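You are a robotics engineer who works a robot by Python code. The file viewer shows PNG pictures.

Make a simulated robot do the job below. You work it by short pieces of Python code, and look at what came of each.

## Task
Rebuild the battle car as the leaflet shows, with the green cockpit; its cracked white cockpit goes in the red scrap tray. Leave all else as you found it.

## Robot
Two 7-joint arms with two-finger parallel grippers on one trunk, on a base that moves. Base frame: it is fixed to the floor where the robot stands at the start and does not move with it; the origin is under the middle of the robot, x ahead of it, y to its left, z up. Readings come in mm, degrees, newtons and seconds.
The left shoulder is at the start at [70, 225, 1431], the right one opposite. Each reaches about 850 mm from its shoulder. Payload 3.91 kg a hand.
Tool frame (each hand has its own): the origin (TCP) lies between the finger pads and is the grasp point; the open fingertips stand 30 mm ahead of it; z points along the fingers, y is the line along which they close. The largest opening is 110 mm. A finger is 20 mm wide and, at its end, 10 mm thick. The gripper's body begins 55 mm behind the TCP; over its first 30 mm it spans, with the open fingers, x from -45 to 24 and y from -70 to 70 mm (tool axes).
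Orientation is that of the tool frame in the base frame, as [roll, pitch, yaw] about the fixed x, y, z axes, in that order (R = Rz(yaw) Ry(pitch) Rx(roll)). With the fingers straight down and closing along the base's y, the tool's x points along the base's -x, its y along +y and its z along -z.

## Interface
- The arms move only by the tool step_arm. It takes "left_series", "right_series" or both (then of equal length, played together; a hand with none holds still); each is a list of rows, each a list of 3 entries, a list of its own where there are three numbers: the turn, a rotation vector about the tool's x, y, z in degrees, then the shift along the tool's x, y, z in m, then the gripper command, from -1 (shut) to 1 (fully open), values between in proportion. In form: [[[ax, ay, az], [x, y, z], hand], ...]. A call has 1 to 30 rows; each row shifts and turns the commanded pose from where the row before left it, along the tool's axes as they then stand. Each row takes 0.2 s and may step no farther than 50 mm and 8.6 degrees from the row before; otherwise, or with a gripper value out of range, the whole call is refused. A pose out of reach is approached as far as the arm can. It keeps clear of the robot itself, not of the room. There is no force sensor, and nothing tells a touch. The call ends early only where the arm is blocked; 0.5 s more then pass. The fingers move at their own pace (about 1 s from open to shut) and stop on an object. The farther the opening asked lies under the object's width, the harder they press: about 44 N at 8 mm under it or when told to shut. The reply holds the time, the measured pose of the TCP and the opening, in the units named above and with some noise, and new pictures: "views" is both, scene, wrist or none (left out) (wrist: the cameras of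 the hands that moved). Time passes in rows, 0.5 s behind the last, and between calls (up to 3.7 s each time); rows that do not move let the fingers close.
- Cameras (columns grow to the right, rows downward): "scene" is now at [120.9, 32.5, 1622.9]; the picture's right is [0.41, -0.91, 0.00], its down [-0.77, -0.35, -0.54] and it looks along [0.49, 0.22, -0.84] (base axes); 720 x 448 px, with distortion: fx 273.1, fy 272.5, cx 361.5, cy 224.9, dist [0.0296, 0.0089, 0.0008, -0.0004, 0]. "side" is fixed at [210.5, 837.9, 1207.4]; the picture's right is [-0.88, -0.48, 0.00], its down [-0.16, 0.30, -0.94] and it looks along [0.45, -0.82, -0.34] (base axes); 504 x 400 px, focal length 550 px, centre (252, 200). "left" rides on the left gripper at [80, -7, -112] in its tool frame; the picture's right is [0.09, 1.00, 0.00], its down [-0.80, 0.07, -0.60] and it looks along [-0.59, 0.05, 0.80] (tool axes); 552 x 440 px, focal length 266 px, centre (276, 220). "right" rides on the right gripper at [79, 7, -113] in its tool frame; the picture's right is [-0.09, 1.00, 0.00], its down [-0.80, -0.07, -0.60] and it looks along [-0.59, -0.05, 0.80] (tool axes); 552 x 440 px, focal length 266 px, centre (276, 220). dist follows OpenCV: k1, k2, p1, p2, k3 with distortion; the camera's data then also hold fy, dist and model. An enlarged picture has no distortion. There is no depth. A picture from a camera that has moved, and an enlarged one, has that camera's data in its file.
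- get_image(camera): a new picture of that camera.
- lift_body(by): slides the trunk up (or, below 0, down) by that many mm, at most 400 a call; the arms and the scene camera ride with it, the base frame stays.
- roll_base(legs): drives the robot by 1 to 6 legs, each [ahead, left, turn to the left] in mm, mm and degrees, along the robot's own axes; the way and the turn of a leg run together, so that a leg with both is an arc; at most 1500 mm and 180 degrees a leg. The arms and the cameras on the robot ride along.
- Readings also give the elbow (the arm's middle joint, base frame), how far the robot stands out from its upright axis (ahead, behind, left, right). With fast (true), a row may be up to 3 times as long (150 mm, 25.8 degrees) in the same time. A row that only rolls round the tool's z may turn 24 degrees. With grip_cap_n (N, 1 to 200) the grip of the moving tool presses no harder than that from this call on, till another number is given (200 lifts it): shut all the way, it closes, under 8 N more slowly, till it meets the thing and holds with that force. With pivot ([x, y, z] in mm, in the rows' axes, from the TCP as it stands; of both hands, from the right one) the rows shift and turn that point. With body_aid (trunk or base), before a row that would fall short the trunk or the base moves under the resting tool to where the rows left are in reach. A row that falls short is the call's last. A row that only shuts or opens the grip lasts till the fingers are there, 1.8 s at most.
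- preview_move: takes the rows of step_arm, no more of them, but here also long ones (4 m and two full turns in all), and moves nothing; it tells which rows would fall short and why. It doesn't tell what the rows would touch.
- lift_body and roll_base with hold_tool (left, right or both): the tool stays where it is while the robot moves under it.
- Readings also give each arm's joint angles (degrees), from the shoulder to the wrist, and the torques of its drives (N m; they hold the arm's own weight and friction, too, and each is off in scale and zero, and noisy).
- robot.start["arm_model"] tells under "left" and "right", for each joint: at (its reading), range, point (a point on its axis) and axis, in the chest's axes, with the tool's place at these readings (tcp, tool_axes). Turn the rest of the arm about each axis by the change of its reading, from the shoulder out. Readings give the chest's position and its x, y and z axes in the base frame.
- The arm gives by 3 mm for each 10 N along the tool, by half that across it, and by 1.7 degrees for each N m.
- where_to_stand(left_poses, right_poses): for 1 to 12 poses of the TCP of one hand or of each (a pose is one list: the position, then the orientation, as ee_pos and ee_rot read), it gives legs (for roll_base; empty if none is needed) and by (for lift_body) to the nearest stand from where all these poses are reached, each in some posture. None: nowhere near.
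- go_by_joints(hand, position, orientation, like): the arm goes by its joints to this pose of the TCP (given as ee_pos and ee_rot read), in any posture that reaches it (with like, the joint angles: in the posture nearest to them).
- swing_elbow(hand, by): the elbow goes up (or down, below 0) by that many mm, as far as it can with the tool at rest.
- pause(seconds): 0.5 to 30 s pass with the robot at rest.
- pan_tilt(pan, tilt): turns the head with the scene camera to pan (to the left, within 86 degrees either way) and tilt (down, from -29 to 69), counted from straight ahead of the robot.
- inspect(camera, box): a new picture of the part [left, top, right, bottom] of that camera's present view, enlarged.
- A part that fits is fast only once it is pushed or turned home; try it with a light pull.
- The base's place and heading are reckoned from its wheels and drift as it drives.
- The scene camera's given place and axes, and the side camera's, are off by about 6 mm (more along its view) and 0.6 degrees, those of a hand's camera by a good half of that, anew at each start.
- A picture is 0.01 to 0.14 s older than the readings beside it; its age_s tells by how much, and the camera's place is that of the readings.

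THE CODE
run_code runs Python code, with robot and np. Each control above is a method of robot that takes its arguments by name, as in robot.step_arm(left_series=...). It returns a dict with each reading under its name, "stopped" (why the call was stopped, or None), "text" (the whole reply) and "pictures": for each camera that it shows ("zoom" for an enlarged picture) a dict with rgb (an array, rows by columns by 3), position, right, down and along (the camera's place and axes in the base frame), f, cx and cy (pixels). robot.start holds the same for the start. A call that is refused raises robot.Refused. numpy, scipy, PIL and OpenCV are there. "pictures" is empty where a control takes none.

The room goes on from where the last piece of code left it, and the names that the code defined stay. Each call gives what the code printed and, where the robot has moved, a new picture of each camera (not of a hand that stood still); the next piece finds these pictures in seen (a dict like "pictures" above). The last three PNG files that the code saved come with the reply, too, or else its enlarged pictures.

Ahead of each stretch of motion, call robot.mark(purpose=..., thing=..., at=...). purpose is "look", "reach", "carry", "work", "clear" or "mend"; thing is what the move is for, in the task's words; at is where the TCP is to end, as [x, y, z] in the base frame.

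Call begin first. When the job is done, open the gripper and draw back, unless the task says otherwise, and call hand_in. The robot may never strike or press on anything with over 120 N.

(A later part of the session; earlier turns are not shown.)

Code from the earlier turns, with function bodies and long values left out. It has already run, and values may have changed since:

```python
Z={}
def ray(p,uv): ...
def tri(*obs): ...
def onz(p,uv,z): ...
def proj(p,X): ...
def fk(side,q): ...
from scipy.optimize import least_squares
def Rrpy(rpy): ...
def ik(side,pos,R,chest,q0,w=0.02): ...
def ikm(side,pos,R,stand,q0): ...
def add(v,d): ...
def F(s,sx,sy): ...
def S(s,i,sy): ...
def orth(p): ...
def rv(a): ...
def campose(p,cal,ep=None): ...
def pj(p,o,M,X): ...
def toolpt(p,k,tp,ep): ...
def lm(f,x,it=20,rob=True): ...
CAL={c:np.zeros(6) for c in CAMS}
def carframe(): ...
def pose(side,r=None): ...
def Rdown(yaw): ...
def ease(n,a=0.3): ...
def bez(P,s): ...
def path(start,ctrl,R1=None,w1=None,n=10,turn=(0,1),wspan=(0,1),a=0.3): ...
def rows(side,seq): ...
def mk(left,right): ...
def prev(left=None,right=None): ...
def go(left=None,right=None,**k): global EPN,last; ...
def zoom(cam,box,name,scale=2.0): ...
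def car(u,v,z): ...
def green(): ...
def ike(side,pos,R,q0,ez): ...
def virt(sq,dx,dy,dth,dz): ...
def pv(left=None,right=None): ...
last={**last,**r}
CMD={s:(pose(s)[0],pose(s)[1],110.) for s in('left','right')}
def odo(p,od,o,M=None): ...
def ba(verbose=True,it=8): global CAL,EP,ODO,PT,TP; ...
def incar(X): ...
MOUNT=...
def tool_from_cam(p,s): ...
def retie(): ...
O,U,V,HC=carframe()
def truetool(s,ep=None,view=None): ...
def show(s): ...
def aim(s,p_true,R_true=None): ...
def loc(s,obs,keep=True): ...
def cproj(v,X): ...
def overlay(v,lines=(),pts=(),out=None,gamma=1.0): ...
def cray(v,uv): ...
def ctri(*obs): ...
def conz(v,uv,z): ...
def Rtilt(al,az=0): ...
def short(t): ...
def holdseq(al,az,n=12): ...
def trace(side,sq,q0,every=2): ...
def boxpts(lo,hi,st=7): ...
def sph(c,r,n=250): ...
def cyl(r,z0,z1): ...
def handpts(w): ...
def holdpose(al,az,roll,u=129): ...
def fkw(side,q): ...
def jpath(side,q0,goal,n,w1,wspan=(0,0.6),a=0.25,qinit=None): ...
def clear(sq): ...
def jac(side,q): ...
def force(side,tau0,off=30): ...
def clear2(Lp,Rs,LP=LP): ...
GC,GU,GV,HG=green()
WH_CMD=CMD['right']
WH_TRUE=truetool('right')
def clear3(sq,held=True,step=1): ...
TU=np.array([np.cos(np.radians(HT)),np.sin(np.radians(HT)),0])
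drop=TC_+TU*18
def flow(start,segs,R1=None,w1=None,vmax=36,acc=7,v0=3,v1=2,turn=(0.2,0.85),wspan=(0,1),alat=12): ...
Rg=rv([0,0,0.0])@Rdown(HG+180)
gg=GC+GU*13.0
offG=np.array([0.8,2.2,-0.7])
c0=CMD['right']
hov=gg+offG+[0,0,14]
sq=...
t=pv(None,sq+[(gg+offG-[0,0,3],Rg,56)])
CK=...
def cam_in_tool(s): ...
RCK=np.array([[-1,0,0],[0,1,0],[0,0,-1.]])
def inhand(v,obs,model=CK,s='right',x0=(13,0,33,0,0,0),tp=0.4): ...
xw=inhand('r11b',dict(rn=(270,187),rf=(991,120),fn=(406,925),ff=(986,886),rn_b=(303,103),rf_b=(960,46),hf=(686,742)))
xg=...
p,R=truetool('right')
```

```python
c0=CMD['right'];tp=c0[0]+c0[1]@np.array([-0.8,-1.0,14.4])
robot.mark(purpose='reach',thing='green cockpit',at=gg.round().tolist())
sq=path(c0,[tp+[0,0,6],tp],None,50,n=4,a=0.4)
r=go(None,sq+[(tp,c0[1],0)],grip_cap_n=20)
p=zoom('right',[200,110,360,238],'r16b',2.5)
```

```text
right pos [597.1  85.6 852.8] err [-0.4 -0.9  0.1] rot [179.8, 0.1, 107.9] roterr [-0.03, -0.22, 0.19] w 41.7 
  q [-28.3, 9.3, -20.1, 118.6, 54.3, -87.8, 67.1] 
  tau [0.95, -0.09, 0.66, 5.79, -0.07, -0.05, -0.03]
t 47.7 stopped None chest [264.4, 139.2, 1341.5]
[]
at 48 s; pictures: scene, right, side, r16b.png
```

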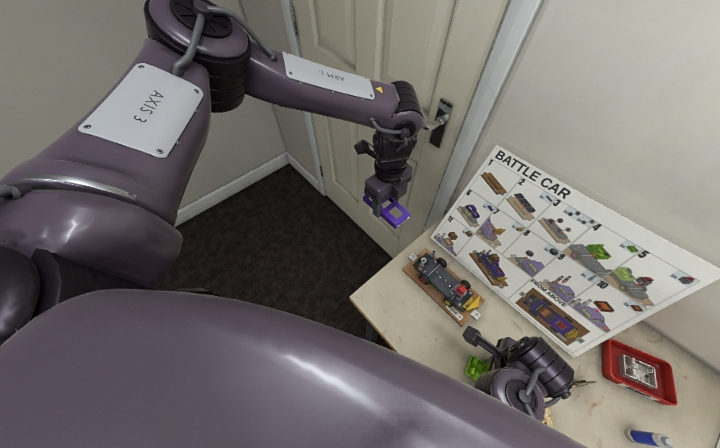

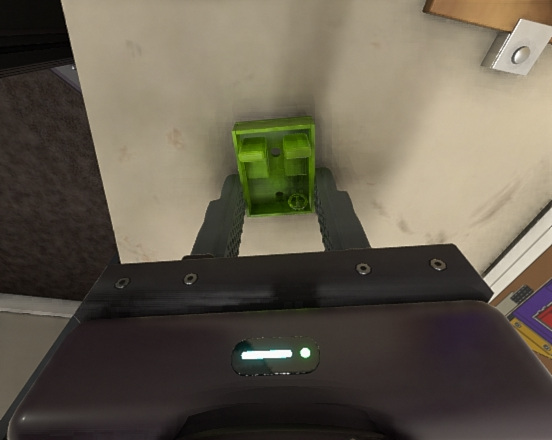

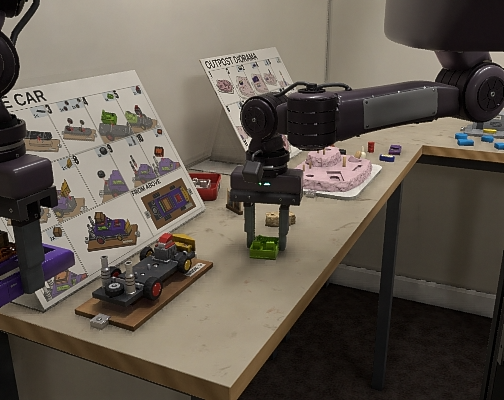

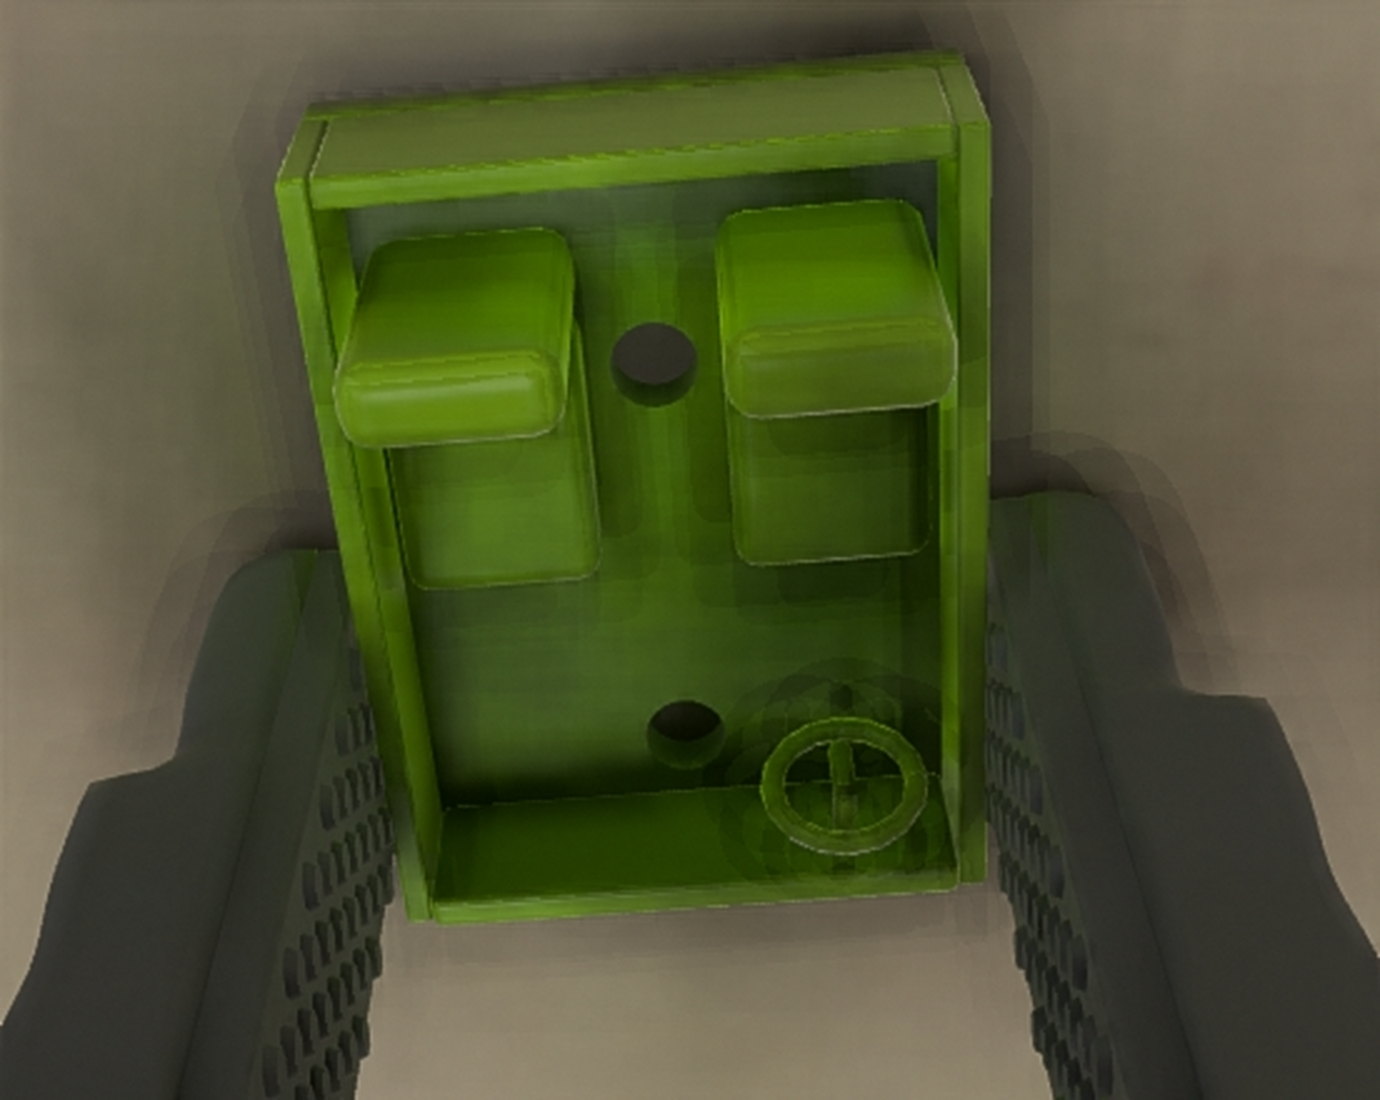

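```python
xg=inhand('r16b',dict(rn=(276,185),rf=(990,121),fn=(409,920),ff=(983,881),rn_b=(307,103),rf_b=(960,50),hf=(686,735),hr=(655,365)))
c0=CMD['right'];hov=WH_CMD[0]+[0,0,12.5]
Rins=rv([0,0,0.25])@WH_CMD[1]
sq=flow(c0,[[c0[0]+[0,0,25]],[c0[0]+[0,0,85],np.array([620,200,950.]),hov+[-8,-4,80],hov+[0,0,35]],[hov]],Rins,turn=(0.15,0.65),vmax=32)
print(len(sq));clear3(sq)
t=pv(None,sq+[(WH_CMD[0]-[0,0,4],Rins,0)]);print(t)
```

```text
r16b origin in tool [12.7, 0.01, 33.38] rot [0.12, 0.09, 0.14] res [0.0, 2.0, 1.0, 3.0, 0.0, 0.0, 1.0, 0.0, 1.0, 0.0, 1.0, 2.0, 0.0, 0.0, 1.0, 1.0]
16
1 [597.  85. 860.] {'leaflet': 144, 'bottle': 214, 'fence': 131, 'rim': 211, 'car': 78}
2 [597.  85. 873.] {'leaflet': 148, 'bottle': 215, 'fence': 137, 'rim': 216, 'car': 81}
3 [597.  87. 892.] {'leaflet': 152, 'bottle': 221, 'fence': 148, 'rim': 224, 'car': 79}
4 [600. 100. 911.] {'leaflet': 154, 'bottle': 236, 'fence': 157, 'rim': 236, 'car': 68}
5 [607. 124. 927.] {'leaflet': 154, 'bottle': 258, 'fence': 175, 'rim': 252, 'car': 53}
6 [616. 151. 938.] {'leaflet': 151, 'bottle': 283, 'fence': 196, 'rim': 269, 'car': 46}
7 [626. 180. 946.] {'leaflet': 145, 'bottle': 307, 'fence': 219, 'rim': 288, 'car': 43}
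8 [637. 208. 952.] {'leaflet': 137, 'bottle': 331, 'fence': 243, 'rim': 307, 'car': 37}
9 [650. 236. 955.] {'leaflet': 127, 'bottle': 355, 'fence': 267, 'rim': 326, 'car': 36}
10 [662. 260. 954.] {'leaflet': 115, 'bottle': 375, 'fence': 288, 'rim': 342, 'car': 35}
11 [673. 278. 949.] {'leaflet': 103, 'bottle': 389, 'fence': 303, 'rim': 352, 'car': 31}
12 [680. 288. 938.] {'leaflet': 90, 'bottle': 396, 'fence': 309, 'rim': 354, 'car': 18}
13 [682. 290. 922.] {'leaflet': 81, 'bottle': 394, 'fence': 304, 'rim': 349, 'car': 13}
14 [682. 290. 909.] {'leaflet': 74, 'bottle': 391, 'fence': 299, 'rim': 344, 'car': 1}
15 [682. 290. 900.] {'leaflet': 70, 'bottle': 390, 'fence': 295, 'rim': 341, 'car': 0}
16 [682. 290. 895.] {'leaflet': 68, 'bottle': 389, 'fence': 294, 'rim': 339, 'car': 0}
every row is in reach
at 48 s; pictures: scene, side
```

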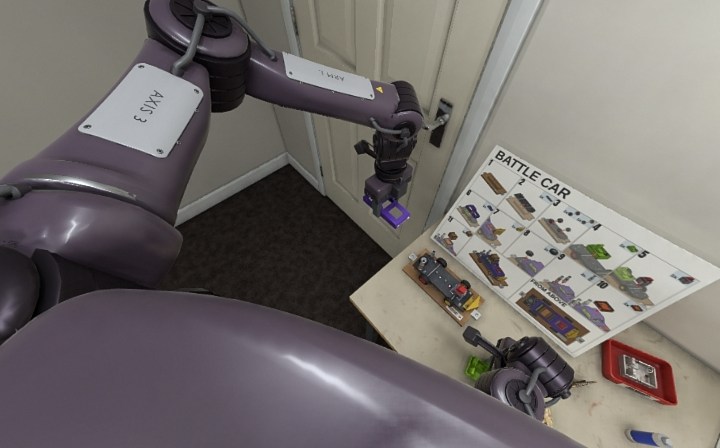

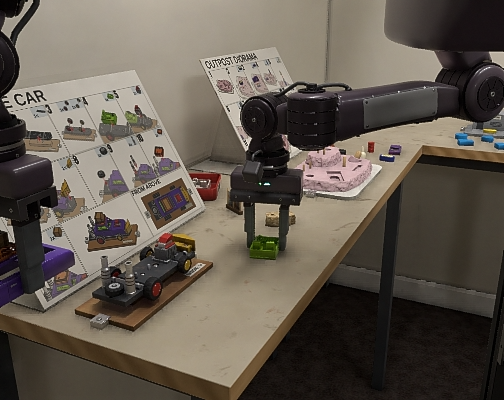

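```python
robot.mark(purpose='carry',thing='green cockpit to its pins on the chassis',at=(WH_TRUE[0]+[0,0,12.5]).round().tolist())
r=go(None,sq)
p=zoom('right',[180,20,380,180],'r17a',2.5)
p=zoom('right',[200,110,360,238],'r17b',2.5)
p=zoom('side',[80,200,220,330],'d22',3)
```

```text
right pos [681.5 290.4 896.7] err [-1.2 -1.3  2.6] rot [-180.0, -0.3, 92.7] roterr [0.29, -0.14, 0.21] w 41.7 
  q [10.9, 1.8, -38.1, 90.9, 45.8, -101.4, 106.8] 
  tau [9.2, -4.29, 1.07, 7.26, 0.0, -0.08, 0.08]
t 51.8 stopped None chest [265.9, 138.3, 1341.9]
[]
at 52 s; pictures: scene, right, side, r17a.png, r17b.png, d22.png
```

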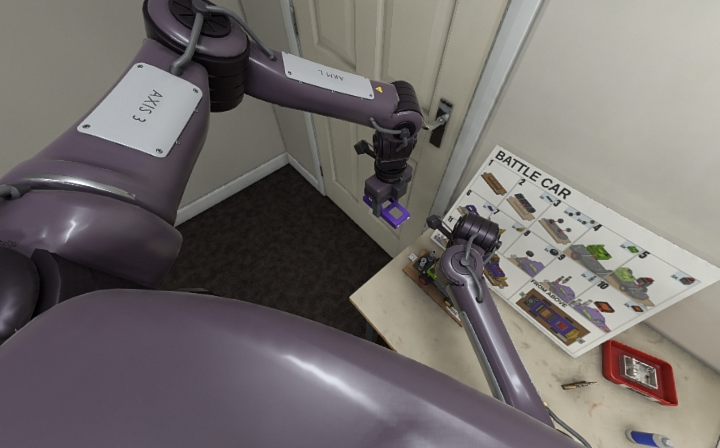

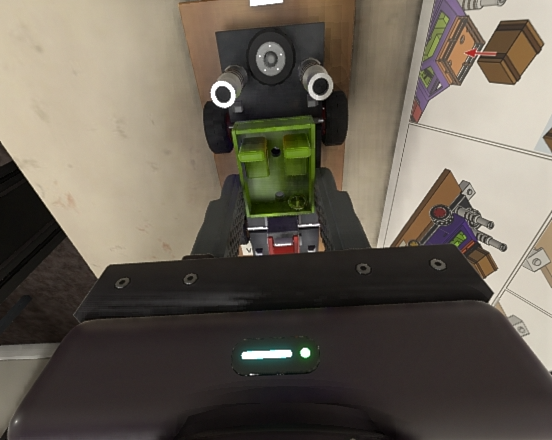

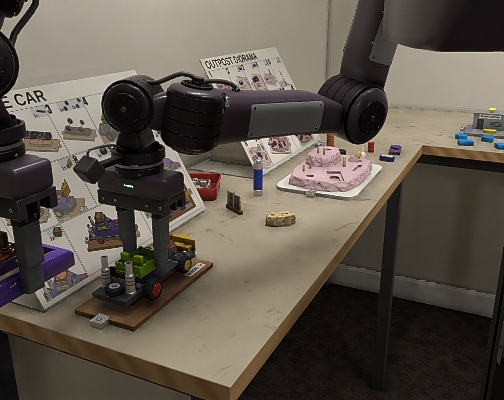

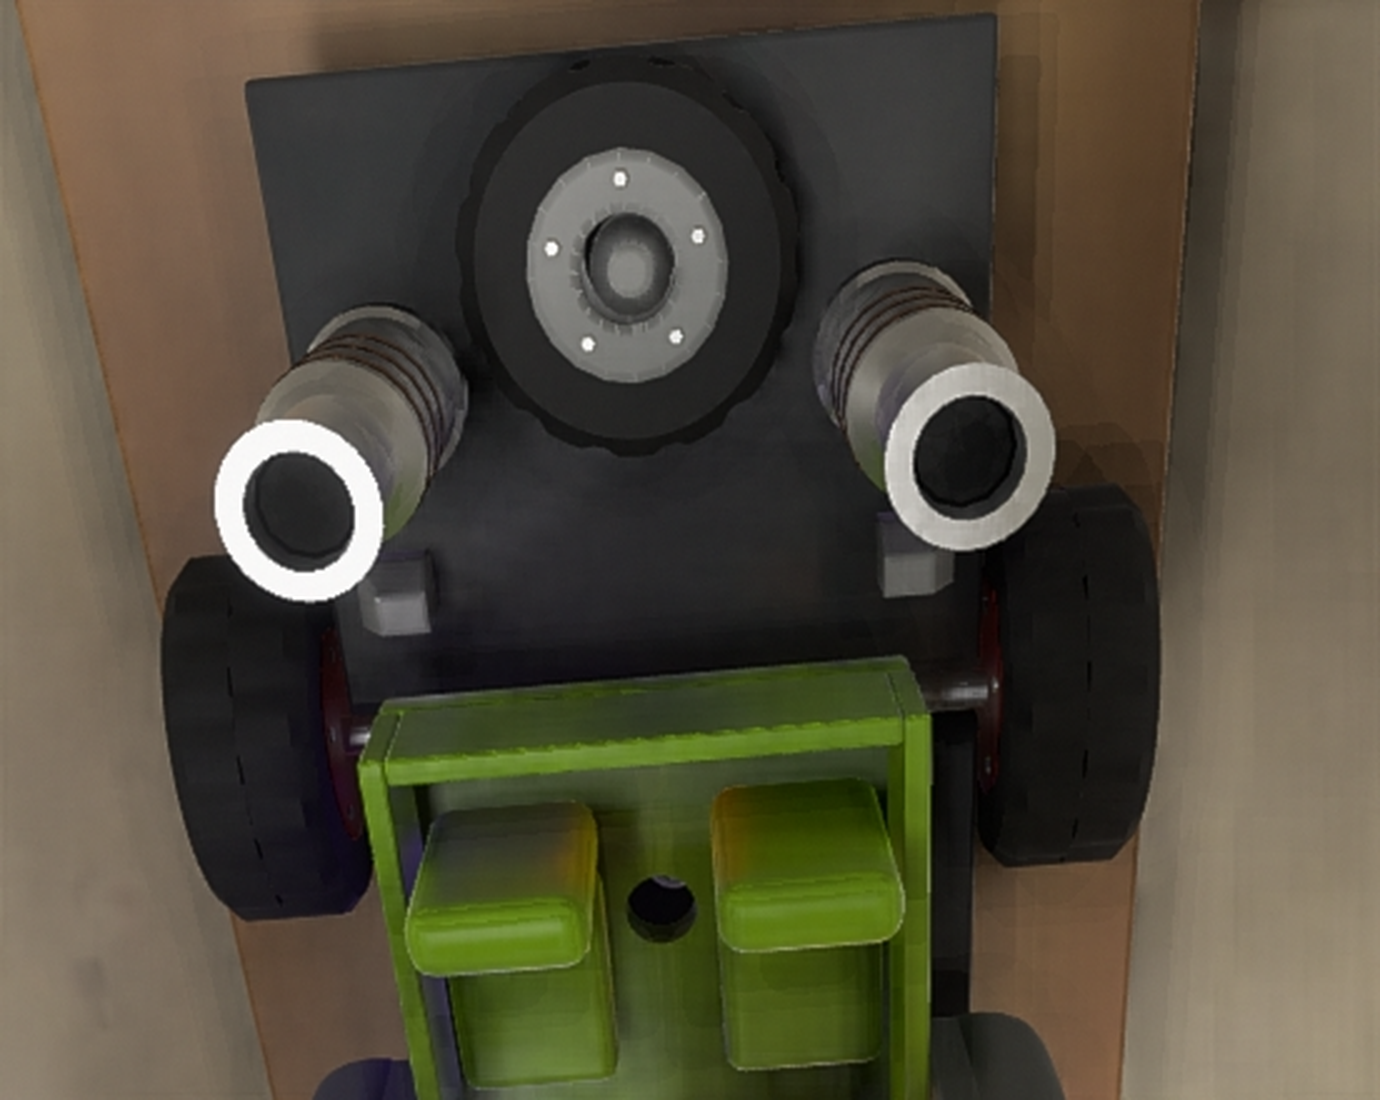

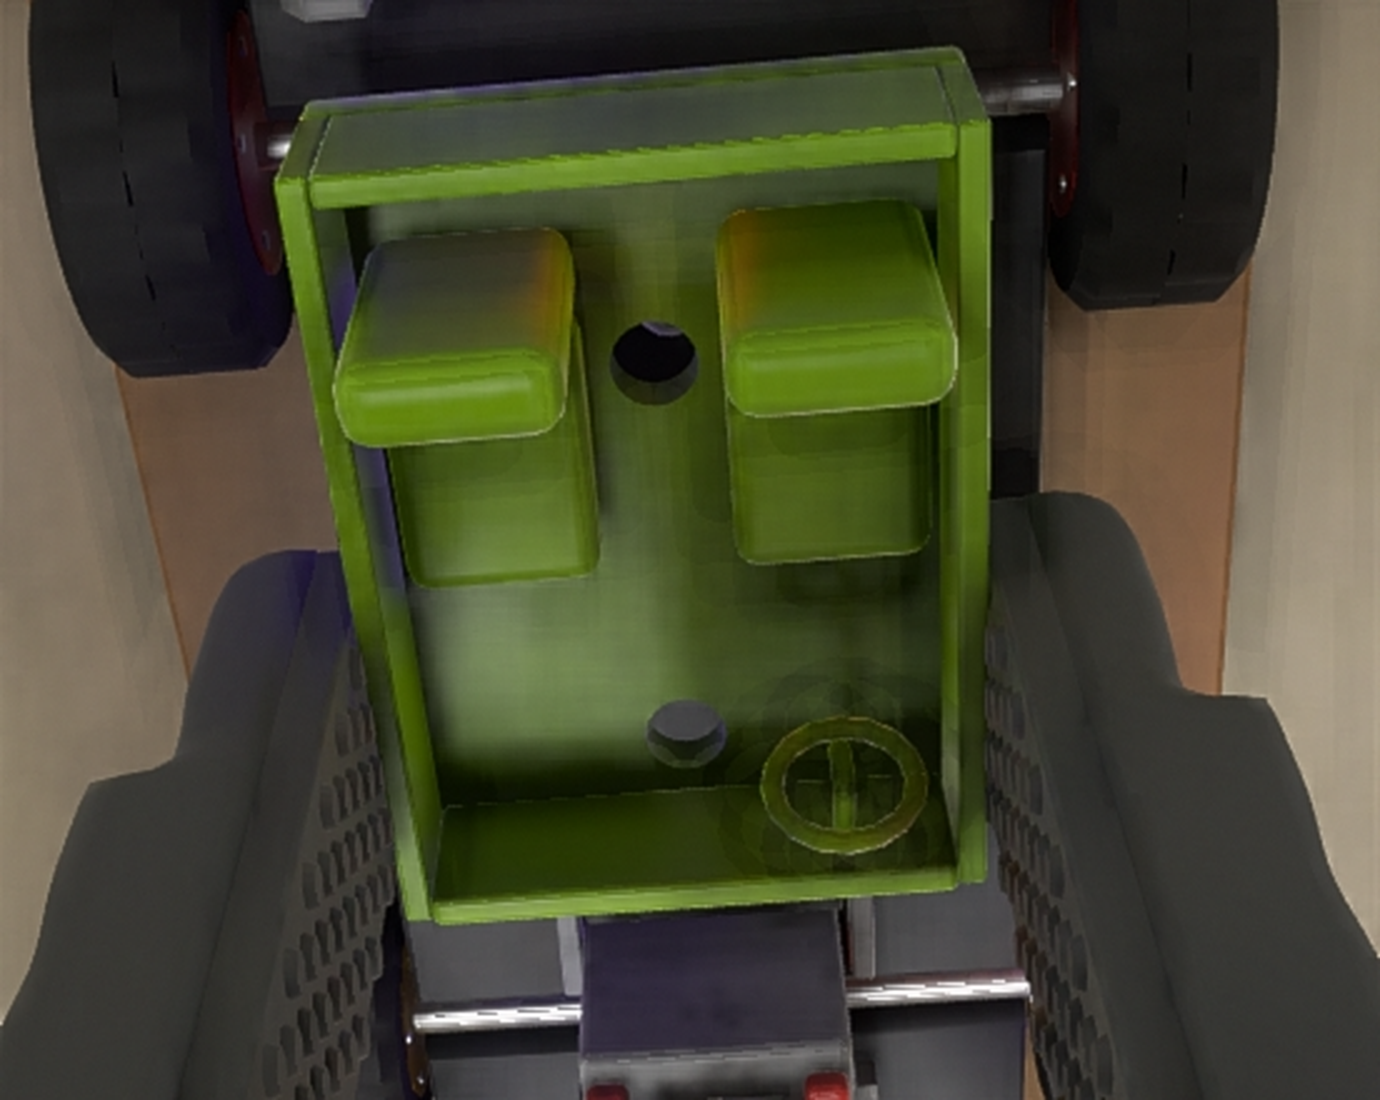

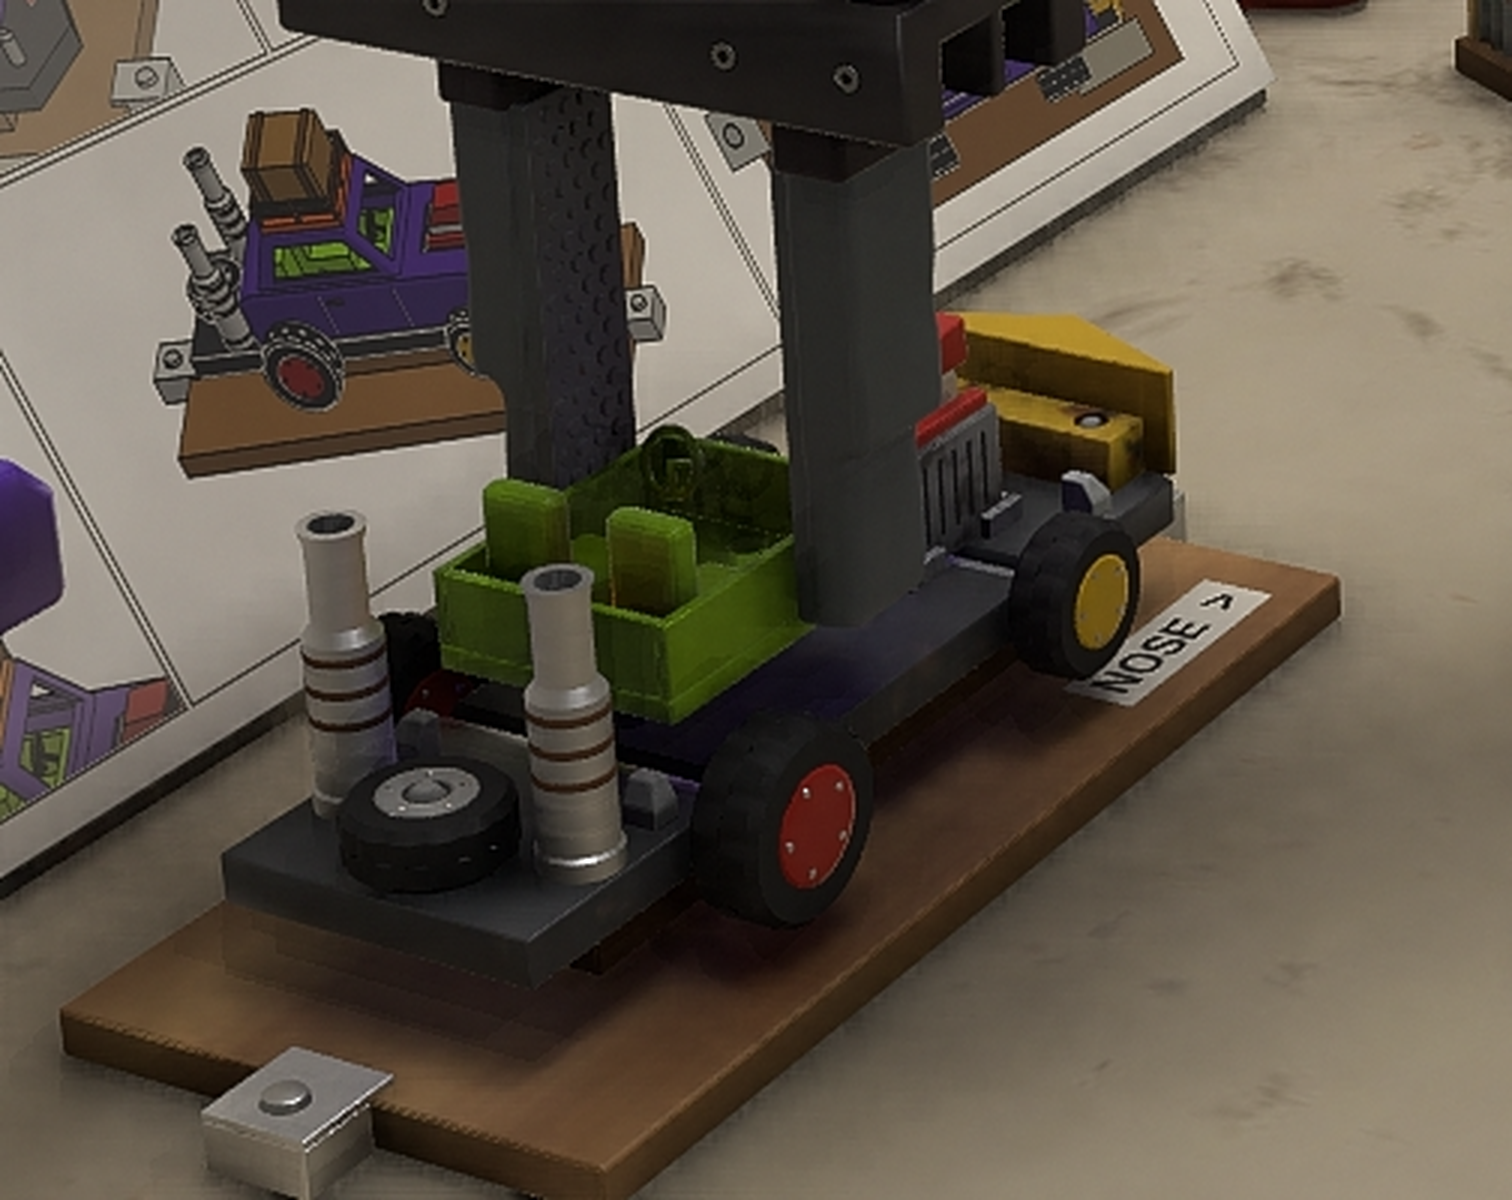

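```python
loc('right',{'r17a':dict(ch_rn2=(245,82),ch_rf2=(997,15),exh_n=(299,510),exh_f=(970,456),spare=(629,267)),'d22':{S('right',0,1):(435,3),S('right',0,-1):(723,55),S('right',1,-1):(846,78)}},keep=False)
p,R=truetool('right')
def ck(pR,x,pt):return incar(pR[0]+pR[1]@(x[:3]+rv(x[3:])@RCK@np.array(pt)))
for nm,pt in(('rear hole',(-9,0,0)),('front hole',(19.9,0,0))):print(nm,'now',ck((p,R),xg,pt).round(2).tolist(),'white seated',ck(WH_TRUE,xw,pt).round(2).tolist())
print('pin tops seen in r11b',incar(conz('r11b',(649,388),O[2]+8.3)).round(2).tolist(),incar(conz('r11b',(683,760),O[2]+8.3)).round(2).tolist())
print('rear pin edge seen now',incar(conz('r17b',(668,335),O[2]+8.0)).round(2).tolist())
```

```text
offset [0.35, 0.05, 0.63, -0.21, 0.21, 0.28] res [('ch_rn2', [-2.0, 3.0]), ('ch_rf2', [-1.0, -0.0]), ('exh_n', [1.0, 0.0]), ('exh_f', [-0.0, -2.0]), ('spare', [1.0, -0.0]), (('S', 0, 1), [-0.0, 2.0]), (('S', 0, -1), [1.0, 0.0]), (('S', 1, -1), [2.0, -1.0])]
right TCP in car frame [80.07, -1.24, 46.22] tilt (about u, v, z) [-0.18, 0.07, 0.15] world [681.  289.5 895.9]
rear hole now [58.33, -1.37, 12.87] white seated [57.79, -0.01, 1.13]
front hole now [87.23, -1.36, 12.79] white seated [86.69, -0.34, 1.24]
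pin tops seen in r11b [57.83, -0.24, 8.3] [86.51, -0.53, 8.3]
rear pin edge seen now [59.79, -0.52, 8.0]
at 52 s; pictures: none, as the robot has not moved
```

```python
c0=CMD['right'];b=c0[0]-U*0.65+V*1.0;R2=rv([0,0,-0.4])@c0[1];TAU_R=last['right_joint torques']
sq=[(b-[0,0,z],R2,0) for z in(1,2.2,3.6,5.2,7.2,9.5,11.8,13.3,14.2)]
robot.mark(purpose='work',thing='green cockpit onto its pins',at=WH_TRUE[0].round().tolist())
r=go(None,sq);force('right',TAU_R,25)
p=zoom('right',[180,20,380,180],'r18a',2.5)
p=zoom('right',[200,110,360,238],'r18b',2.5)
p=zoom('side',[80,200,220,330],'d23',3)
```

```text
right pos [682.8 291.  883.6] err [-0.8 -1.4  3.7] rot [179.9, -0.2, 92.3] roterr [0.19, -0.24, 0.21] w 41.7 
  q [10.4, 0.4, -36.9, 88.5, 45.7, -98.9, 106.1] 
  tau [8.66, -4.78, 1.0, 5.65, -0.1, 0.01, -0.02]
t 53.7 stopped None chest [265.0, 138.2, 1342.5]
[]
right force by hand (u,v,z) N [-1.7  0.4 -4.5]
at 54 s; pictures: scene, right, side, r18a.png, r18b.png, d23.png
```

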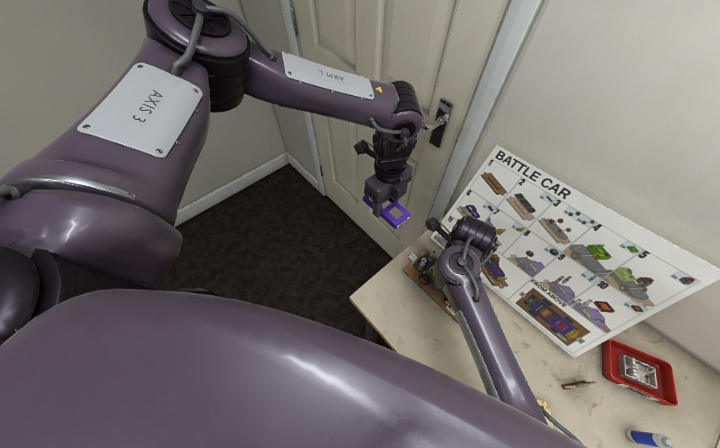

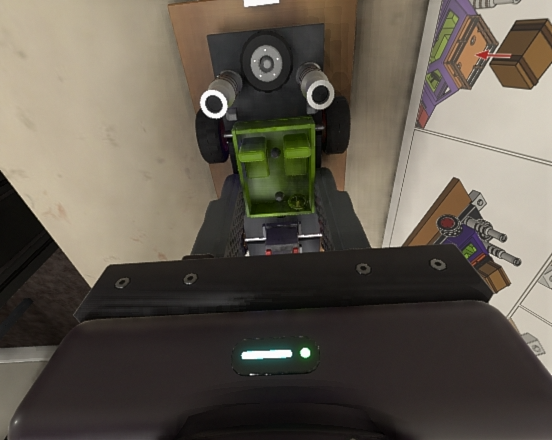

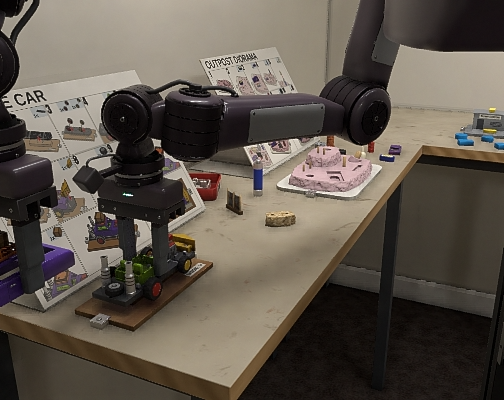

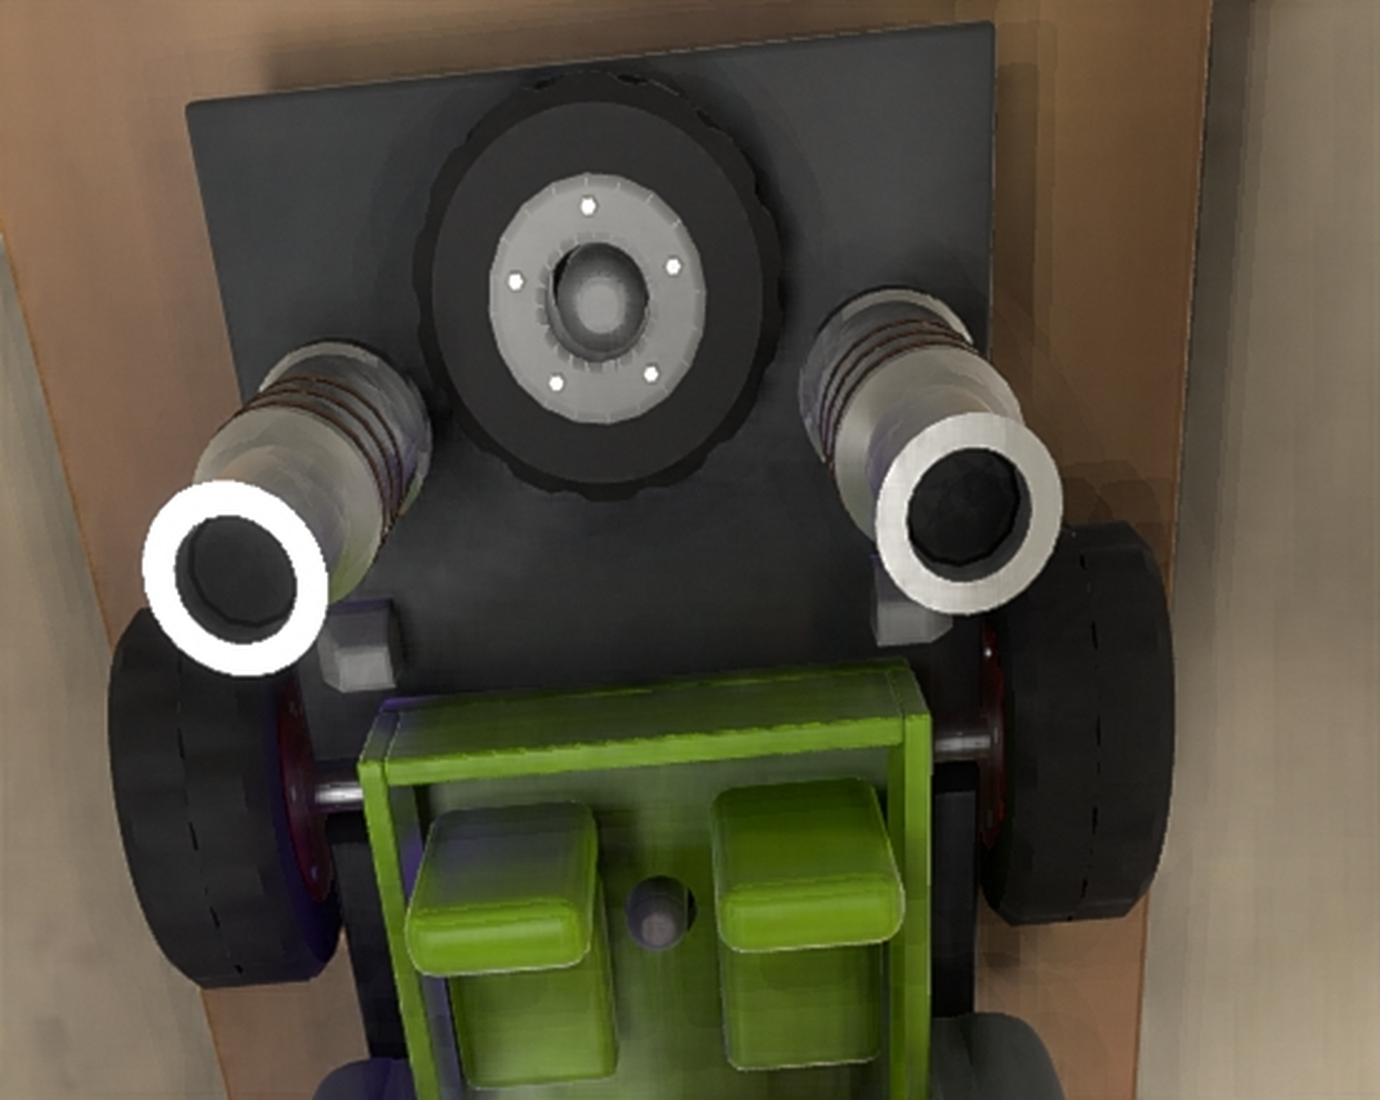

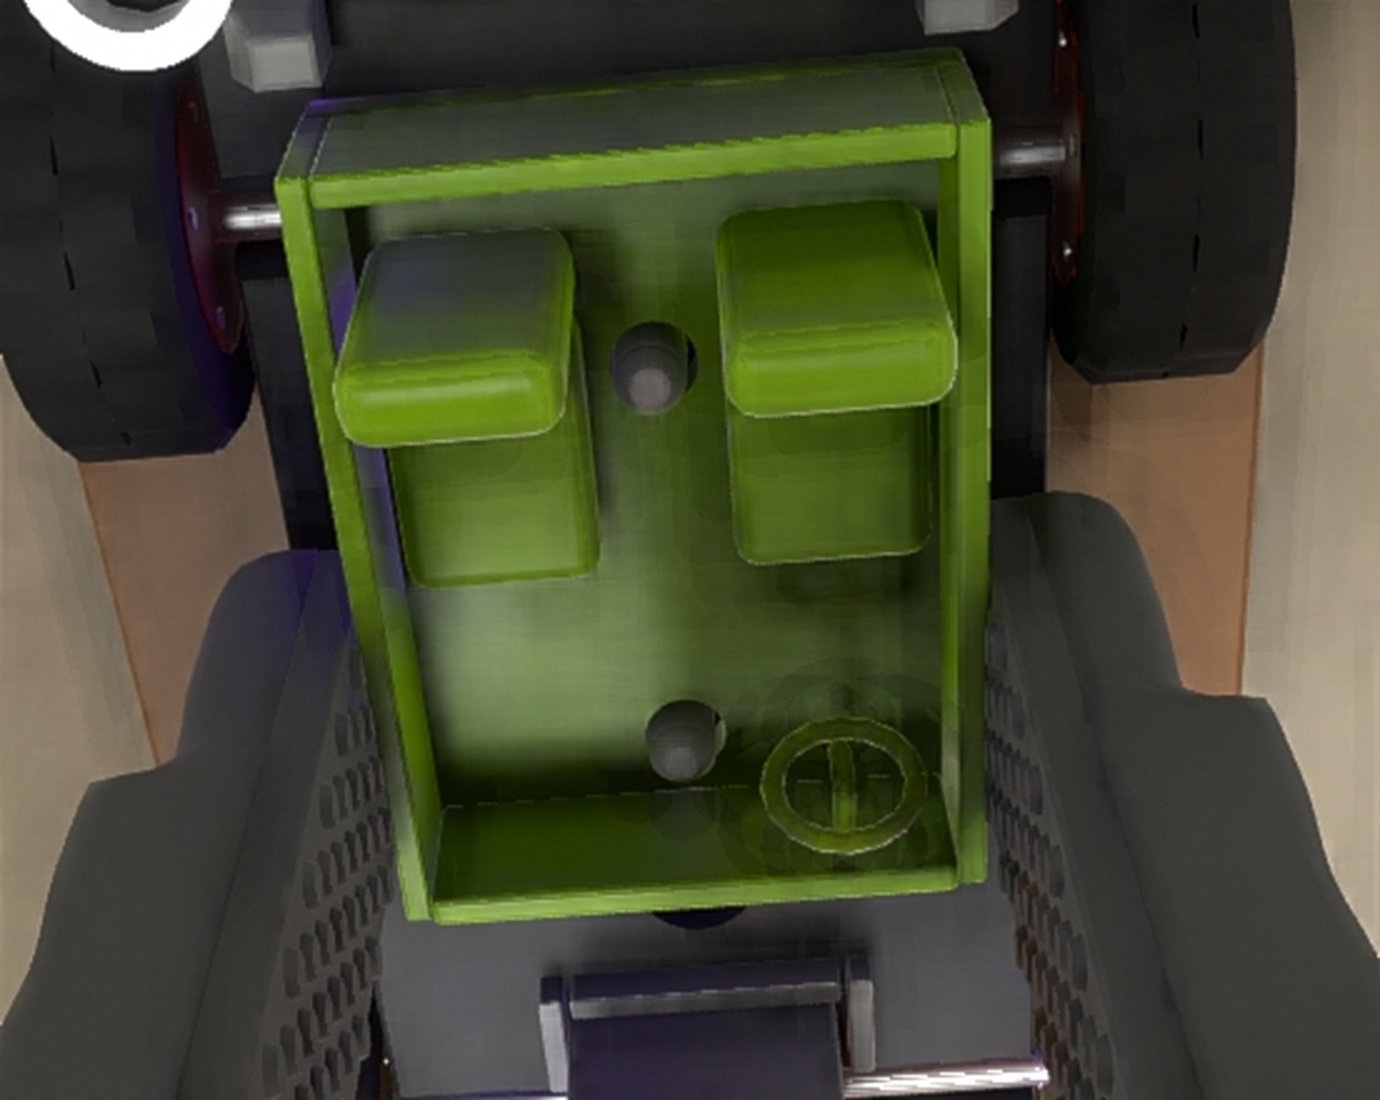

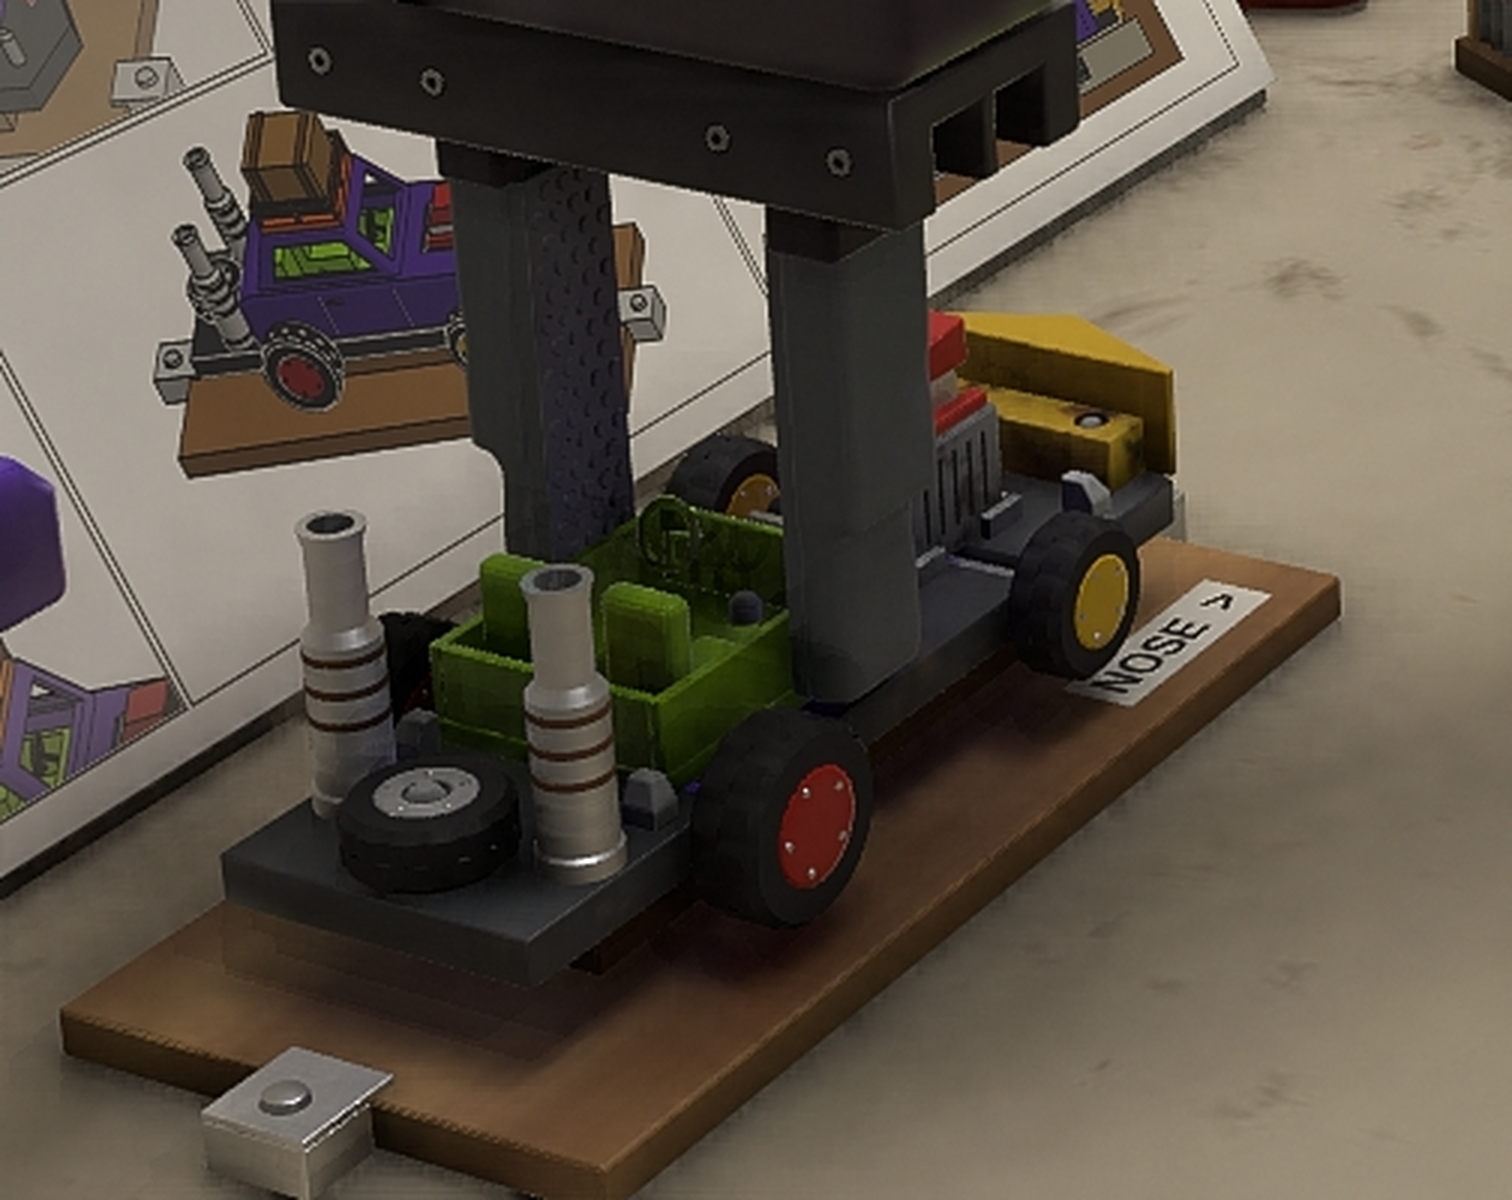

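```python
c0=CMD['right'];SEAT=c0[0]+[0,0,1.2]
robot.mark(purpose='work',thing='green cockpit onto its pins',at=WH_TRUE[0].round().tolist())
r=go(None,[(SEAT-[0,0,z],c0[1],0) for z in(2.6,4.0)]);force('right',TAU_R,25)
p=zoom('side',[80,200,220,330],'d24',3)
r=go(None,[(SEAT+[0,0,z],c0[1],0) for z in(-1.5,0.5,2.0)]);force('right',TAU_R,25)
p=zoom('side',[80,200,220,330],'d25',3)
p=zoom('right',[200,110,360,238],'r19b',2.5)
```

```text
right pos [682.8 291.1 883.6] err [-0.8 -1.3  6.5] rot [179.9, -0.2, 92.1] roterr [0.19, -0.24, 0.01] w 41.7 
  q [10.5, 0.3, -36.9, 88.2, 45.7, -98.9, 106.1] 
  tau [6.8, -4.25, 0.45, 3.82, -0.14, 0.64, 0.03]
t 54.3 stopped None chest [263.9, 138.1, 1341.9]
[]
right force by hand (u,v,z) N [ -5.    2.3 -12.8]
right pos [683.3 291.5 883.6] err [-0.3 -0.9  0.5] rot [-180.0, 0.0, 92.2] roterr [-0.01, -0.15, 0.11] w 41.7 
  q [10.5, 0.4, -36.9, 88.5, 45.8, -99.2, 106.1] 
  tau [9.35, -4.62, 1.3, 7.79, -0.11, 0.02, -0.01]
t 55.0 stopped None chest [265.3, 139.2, 1343.0]
[]
right force by hand (u,v,z) N [-0.5  0.3  0.8]
at 55 s; pictures: scene, side, d24.png, d25.png, r19b.png
```

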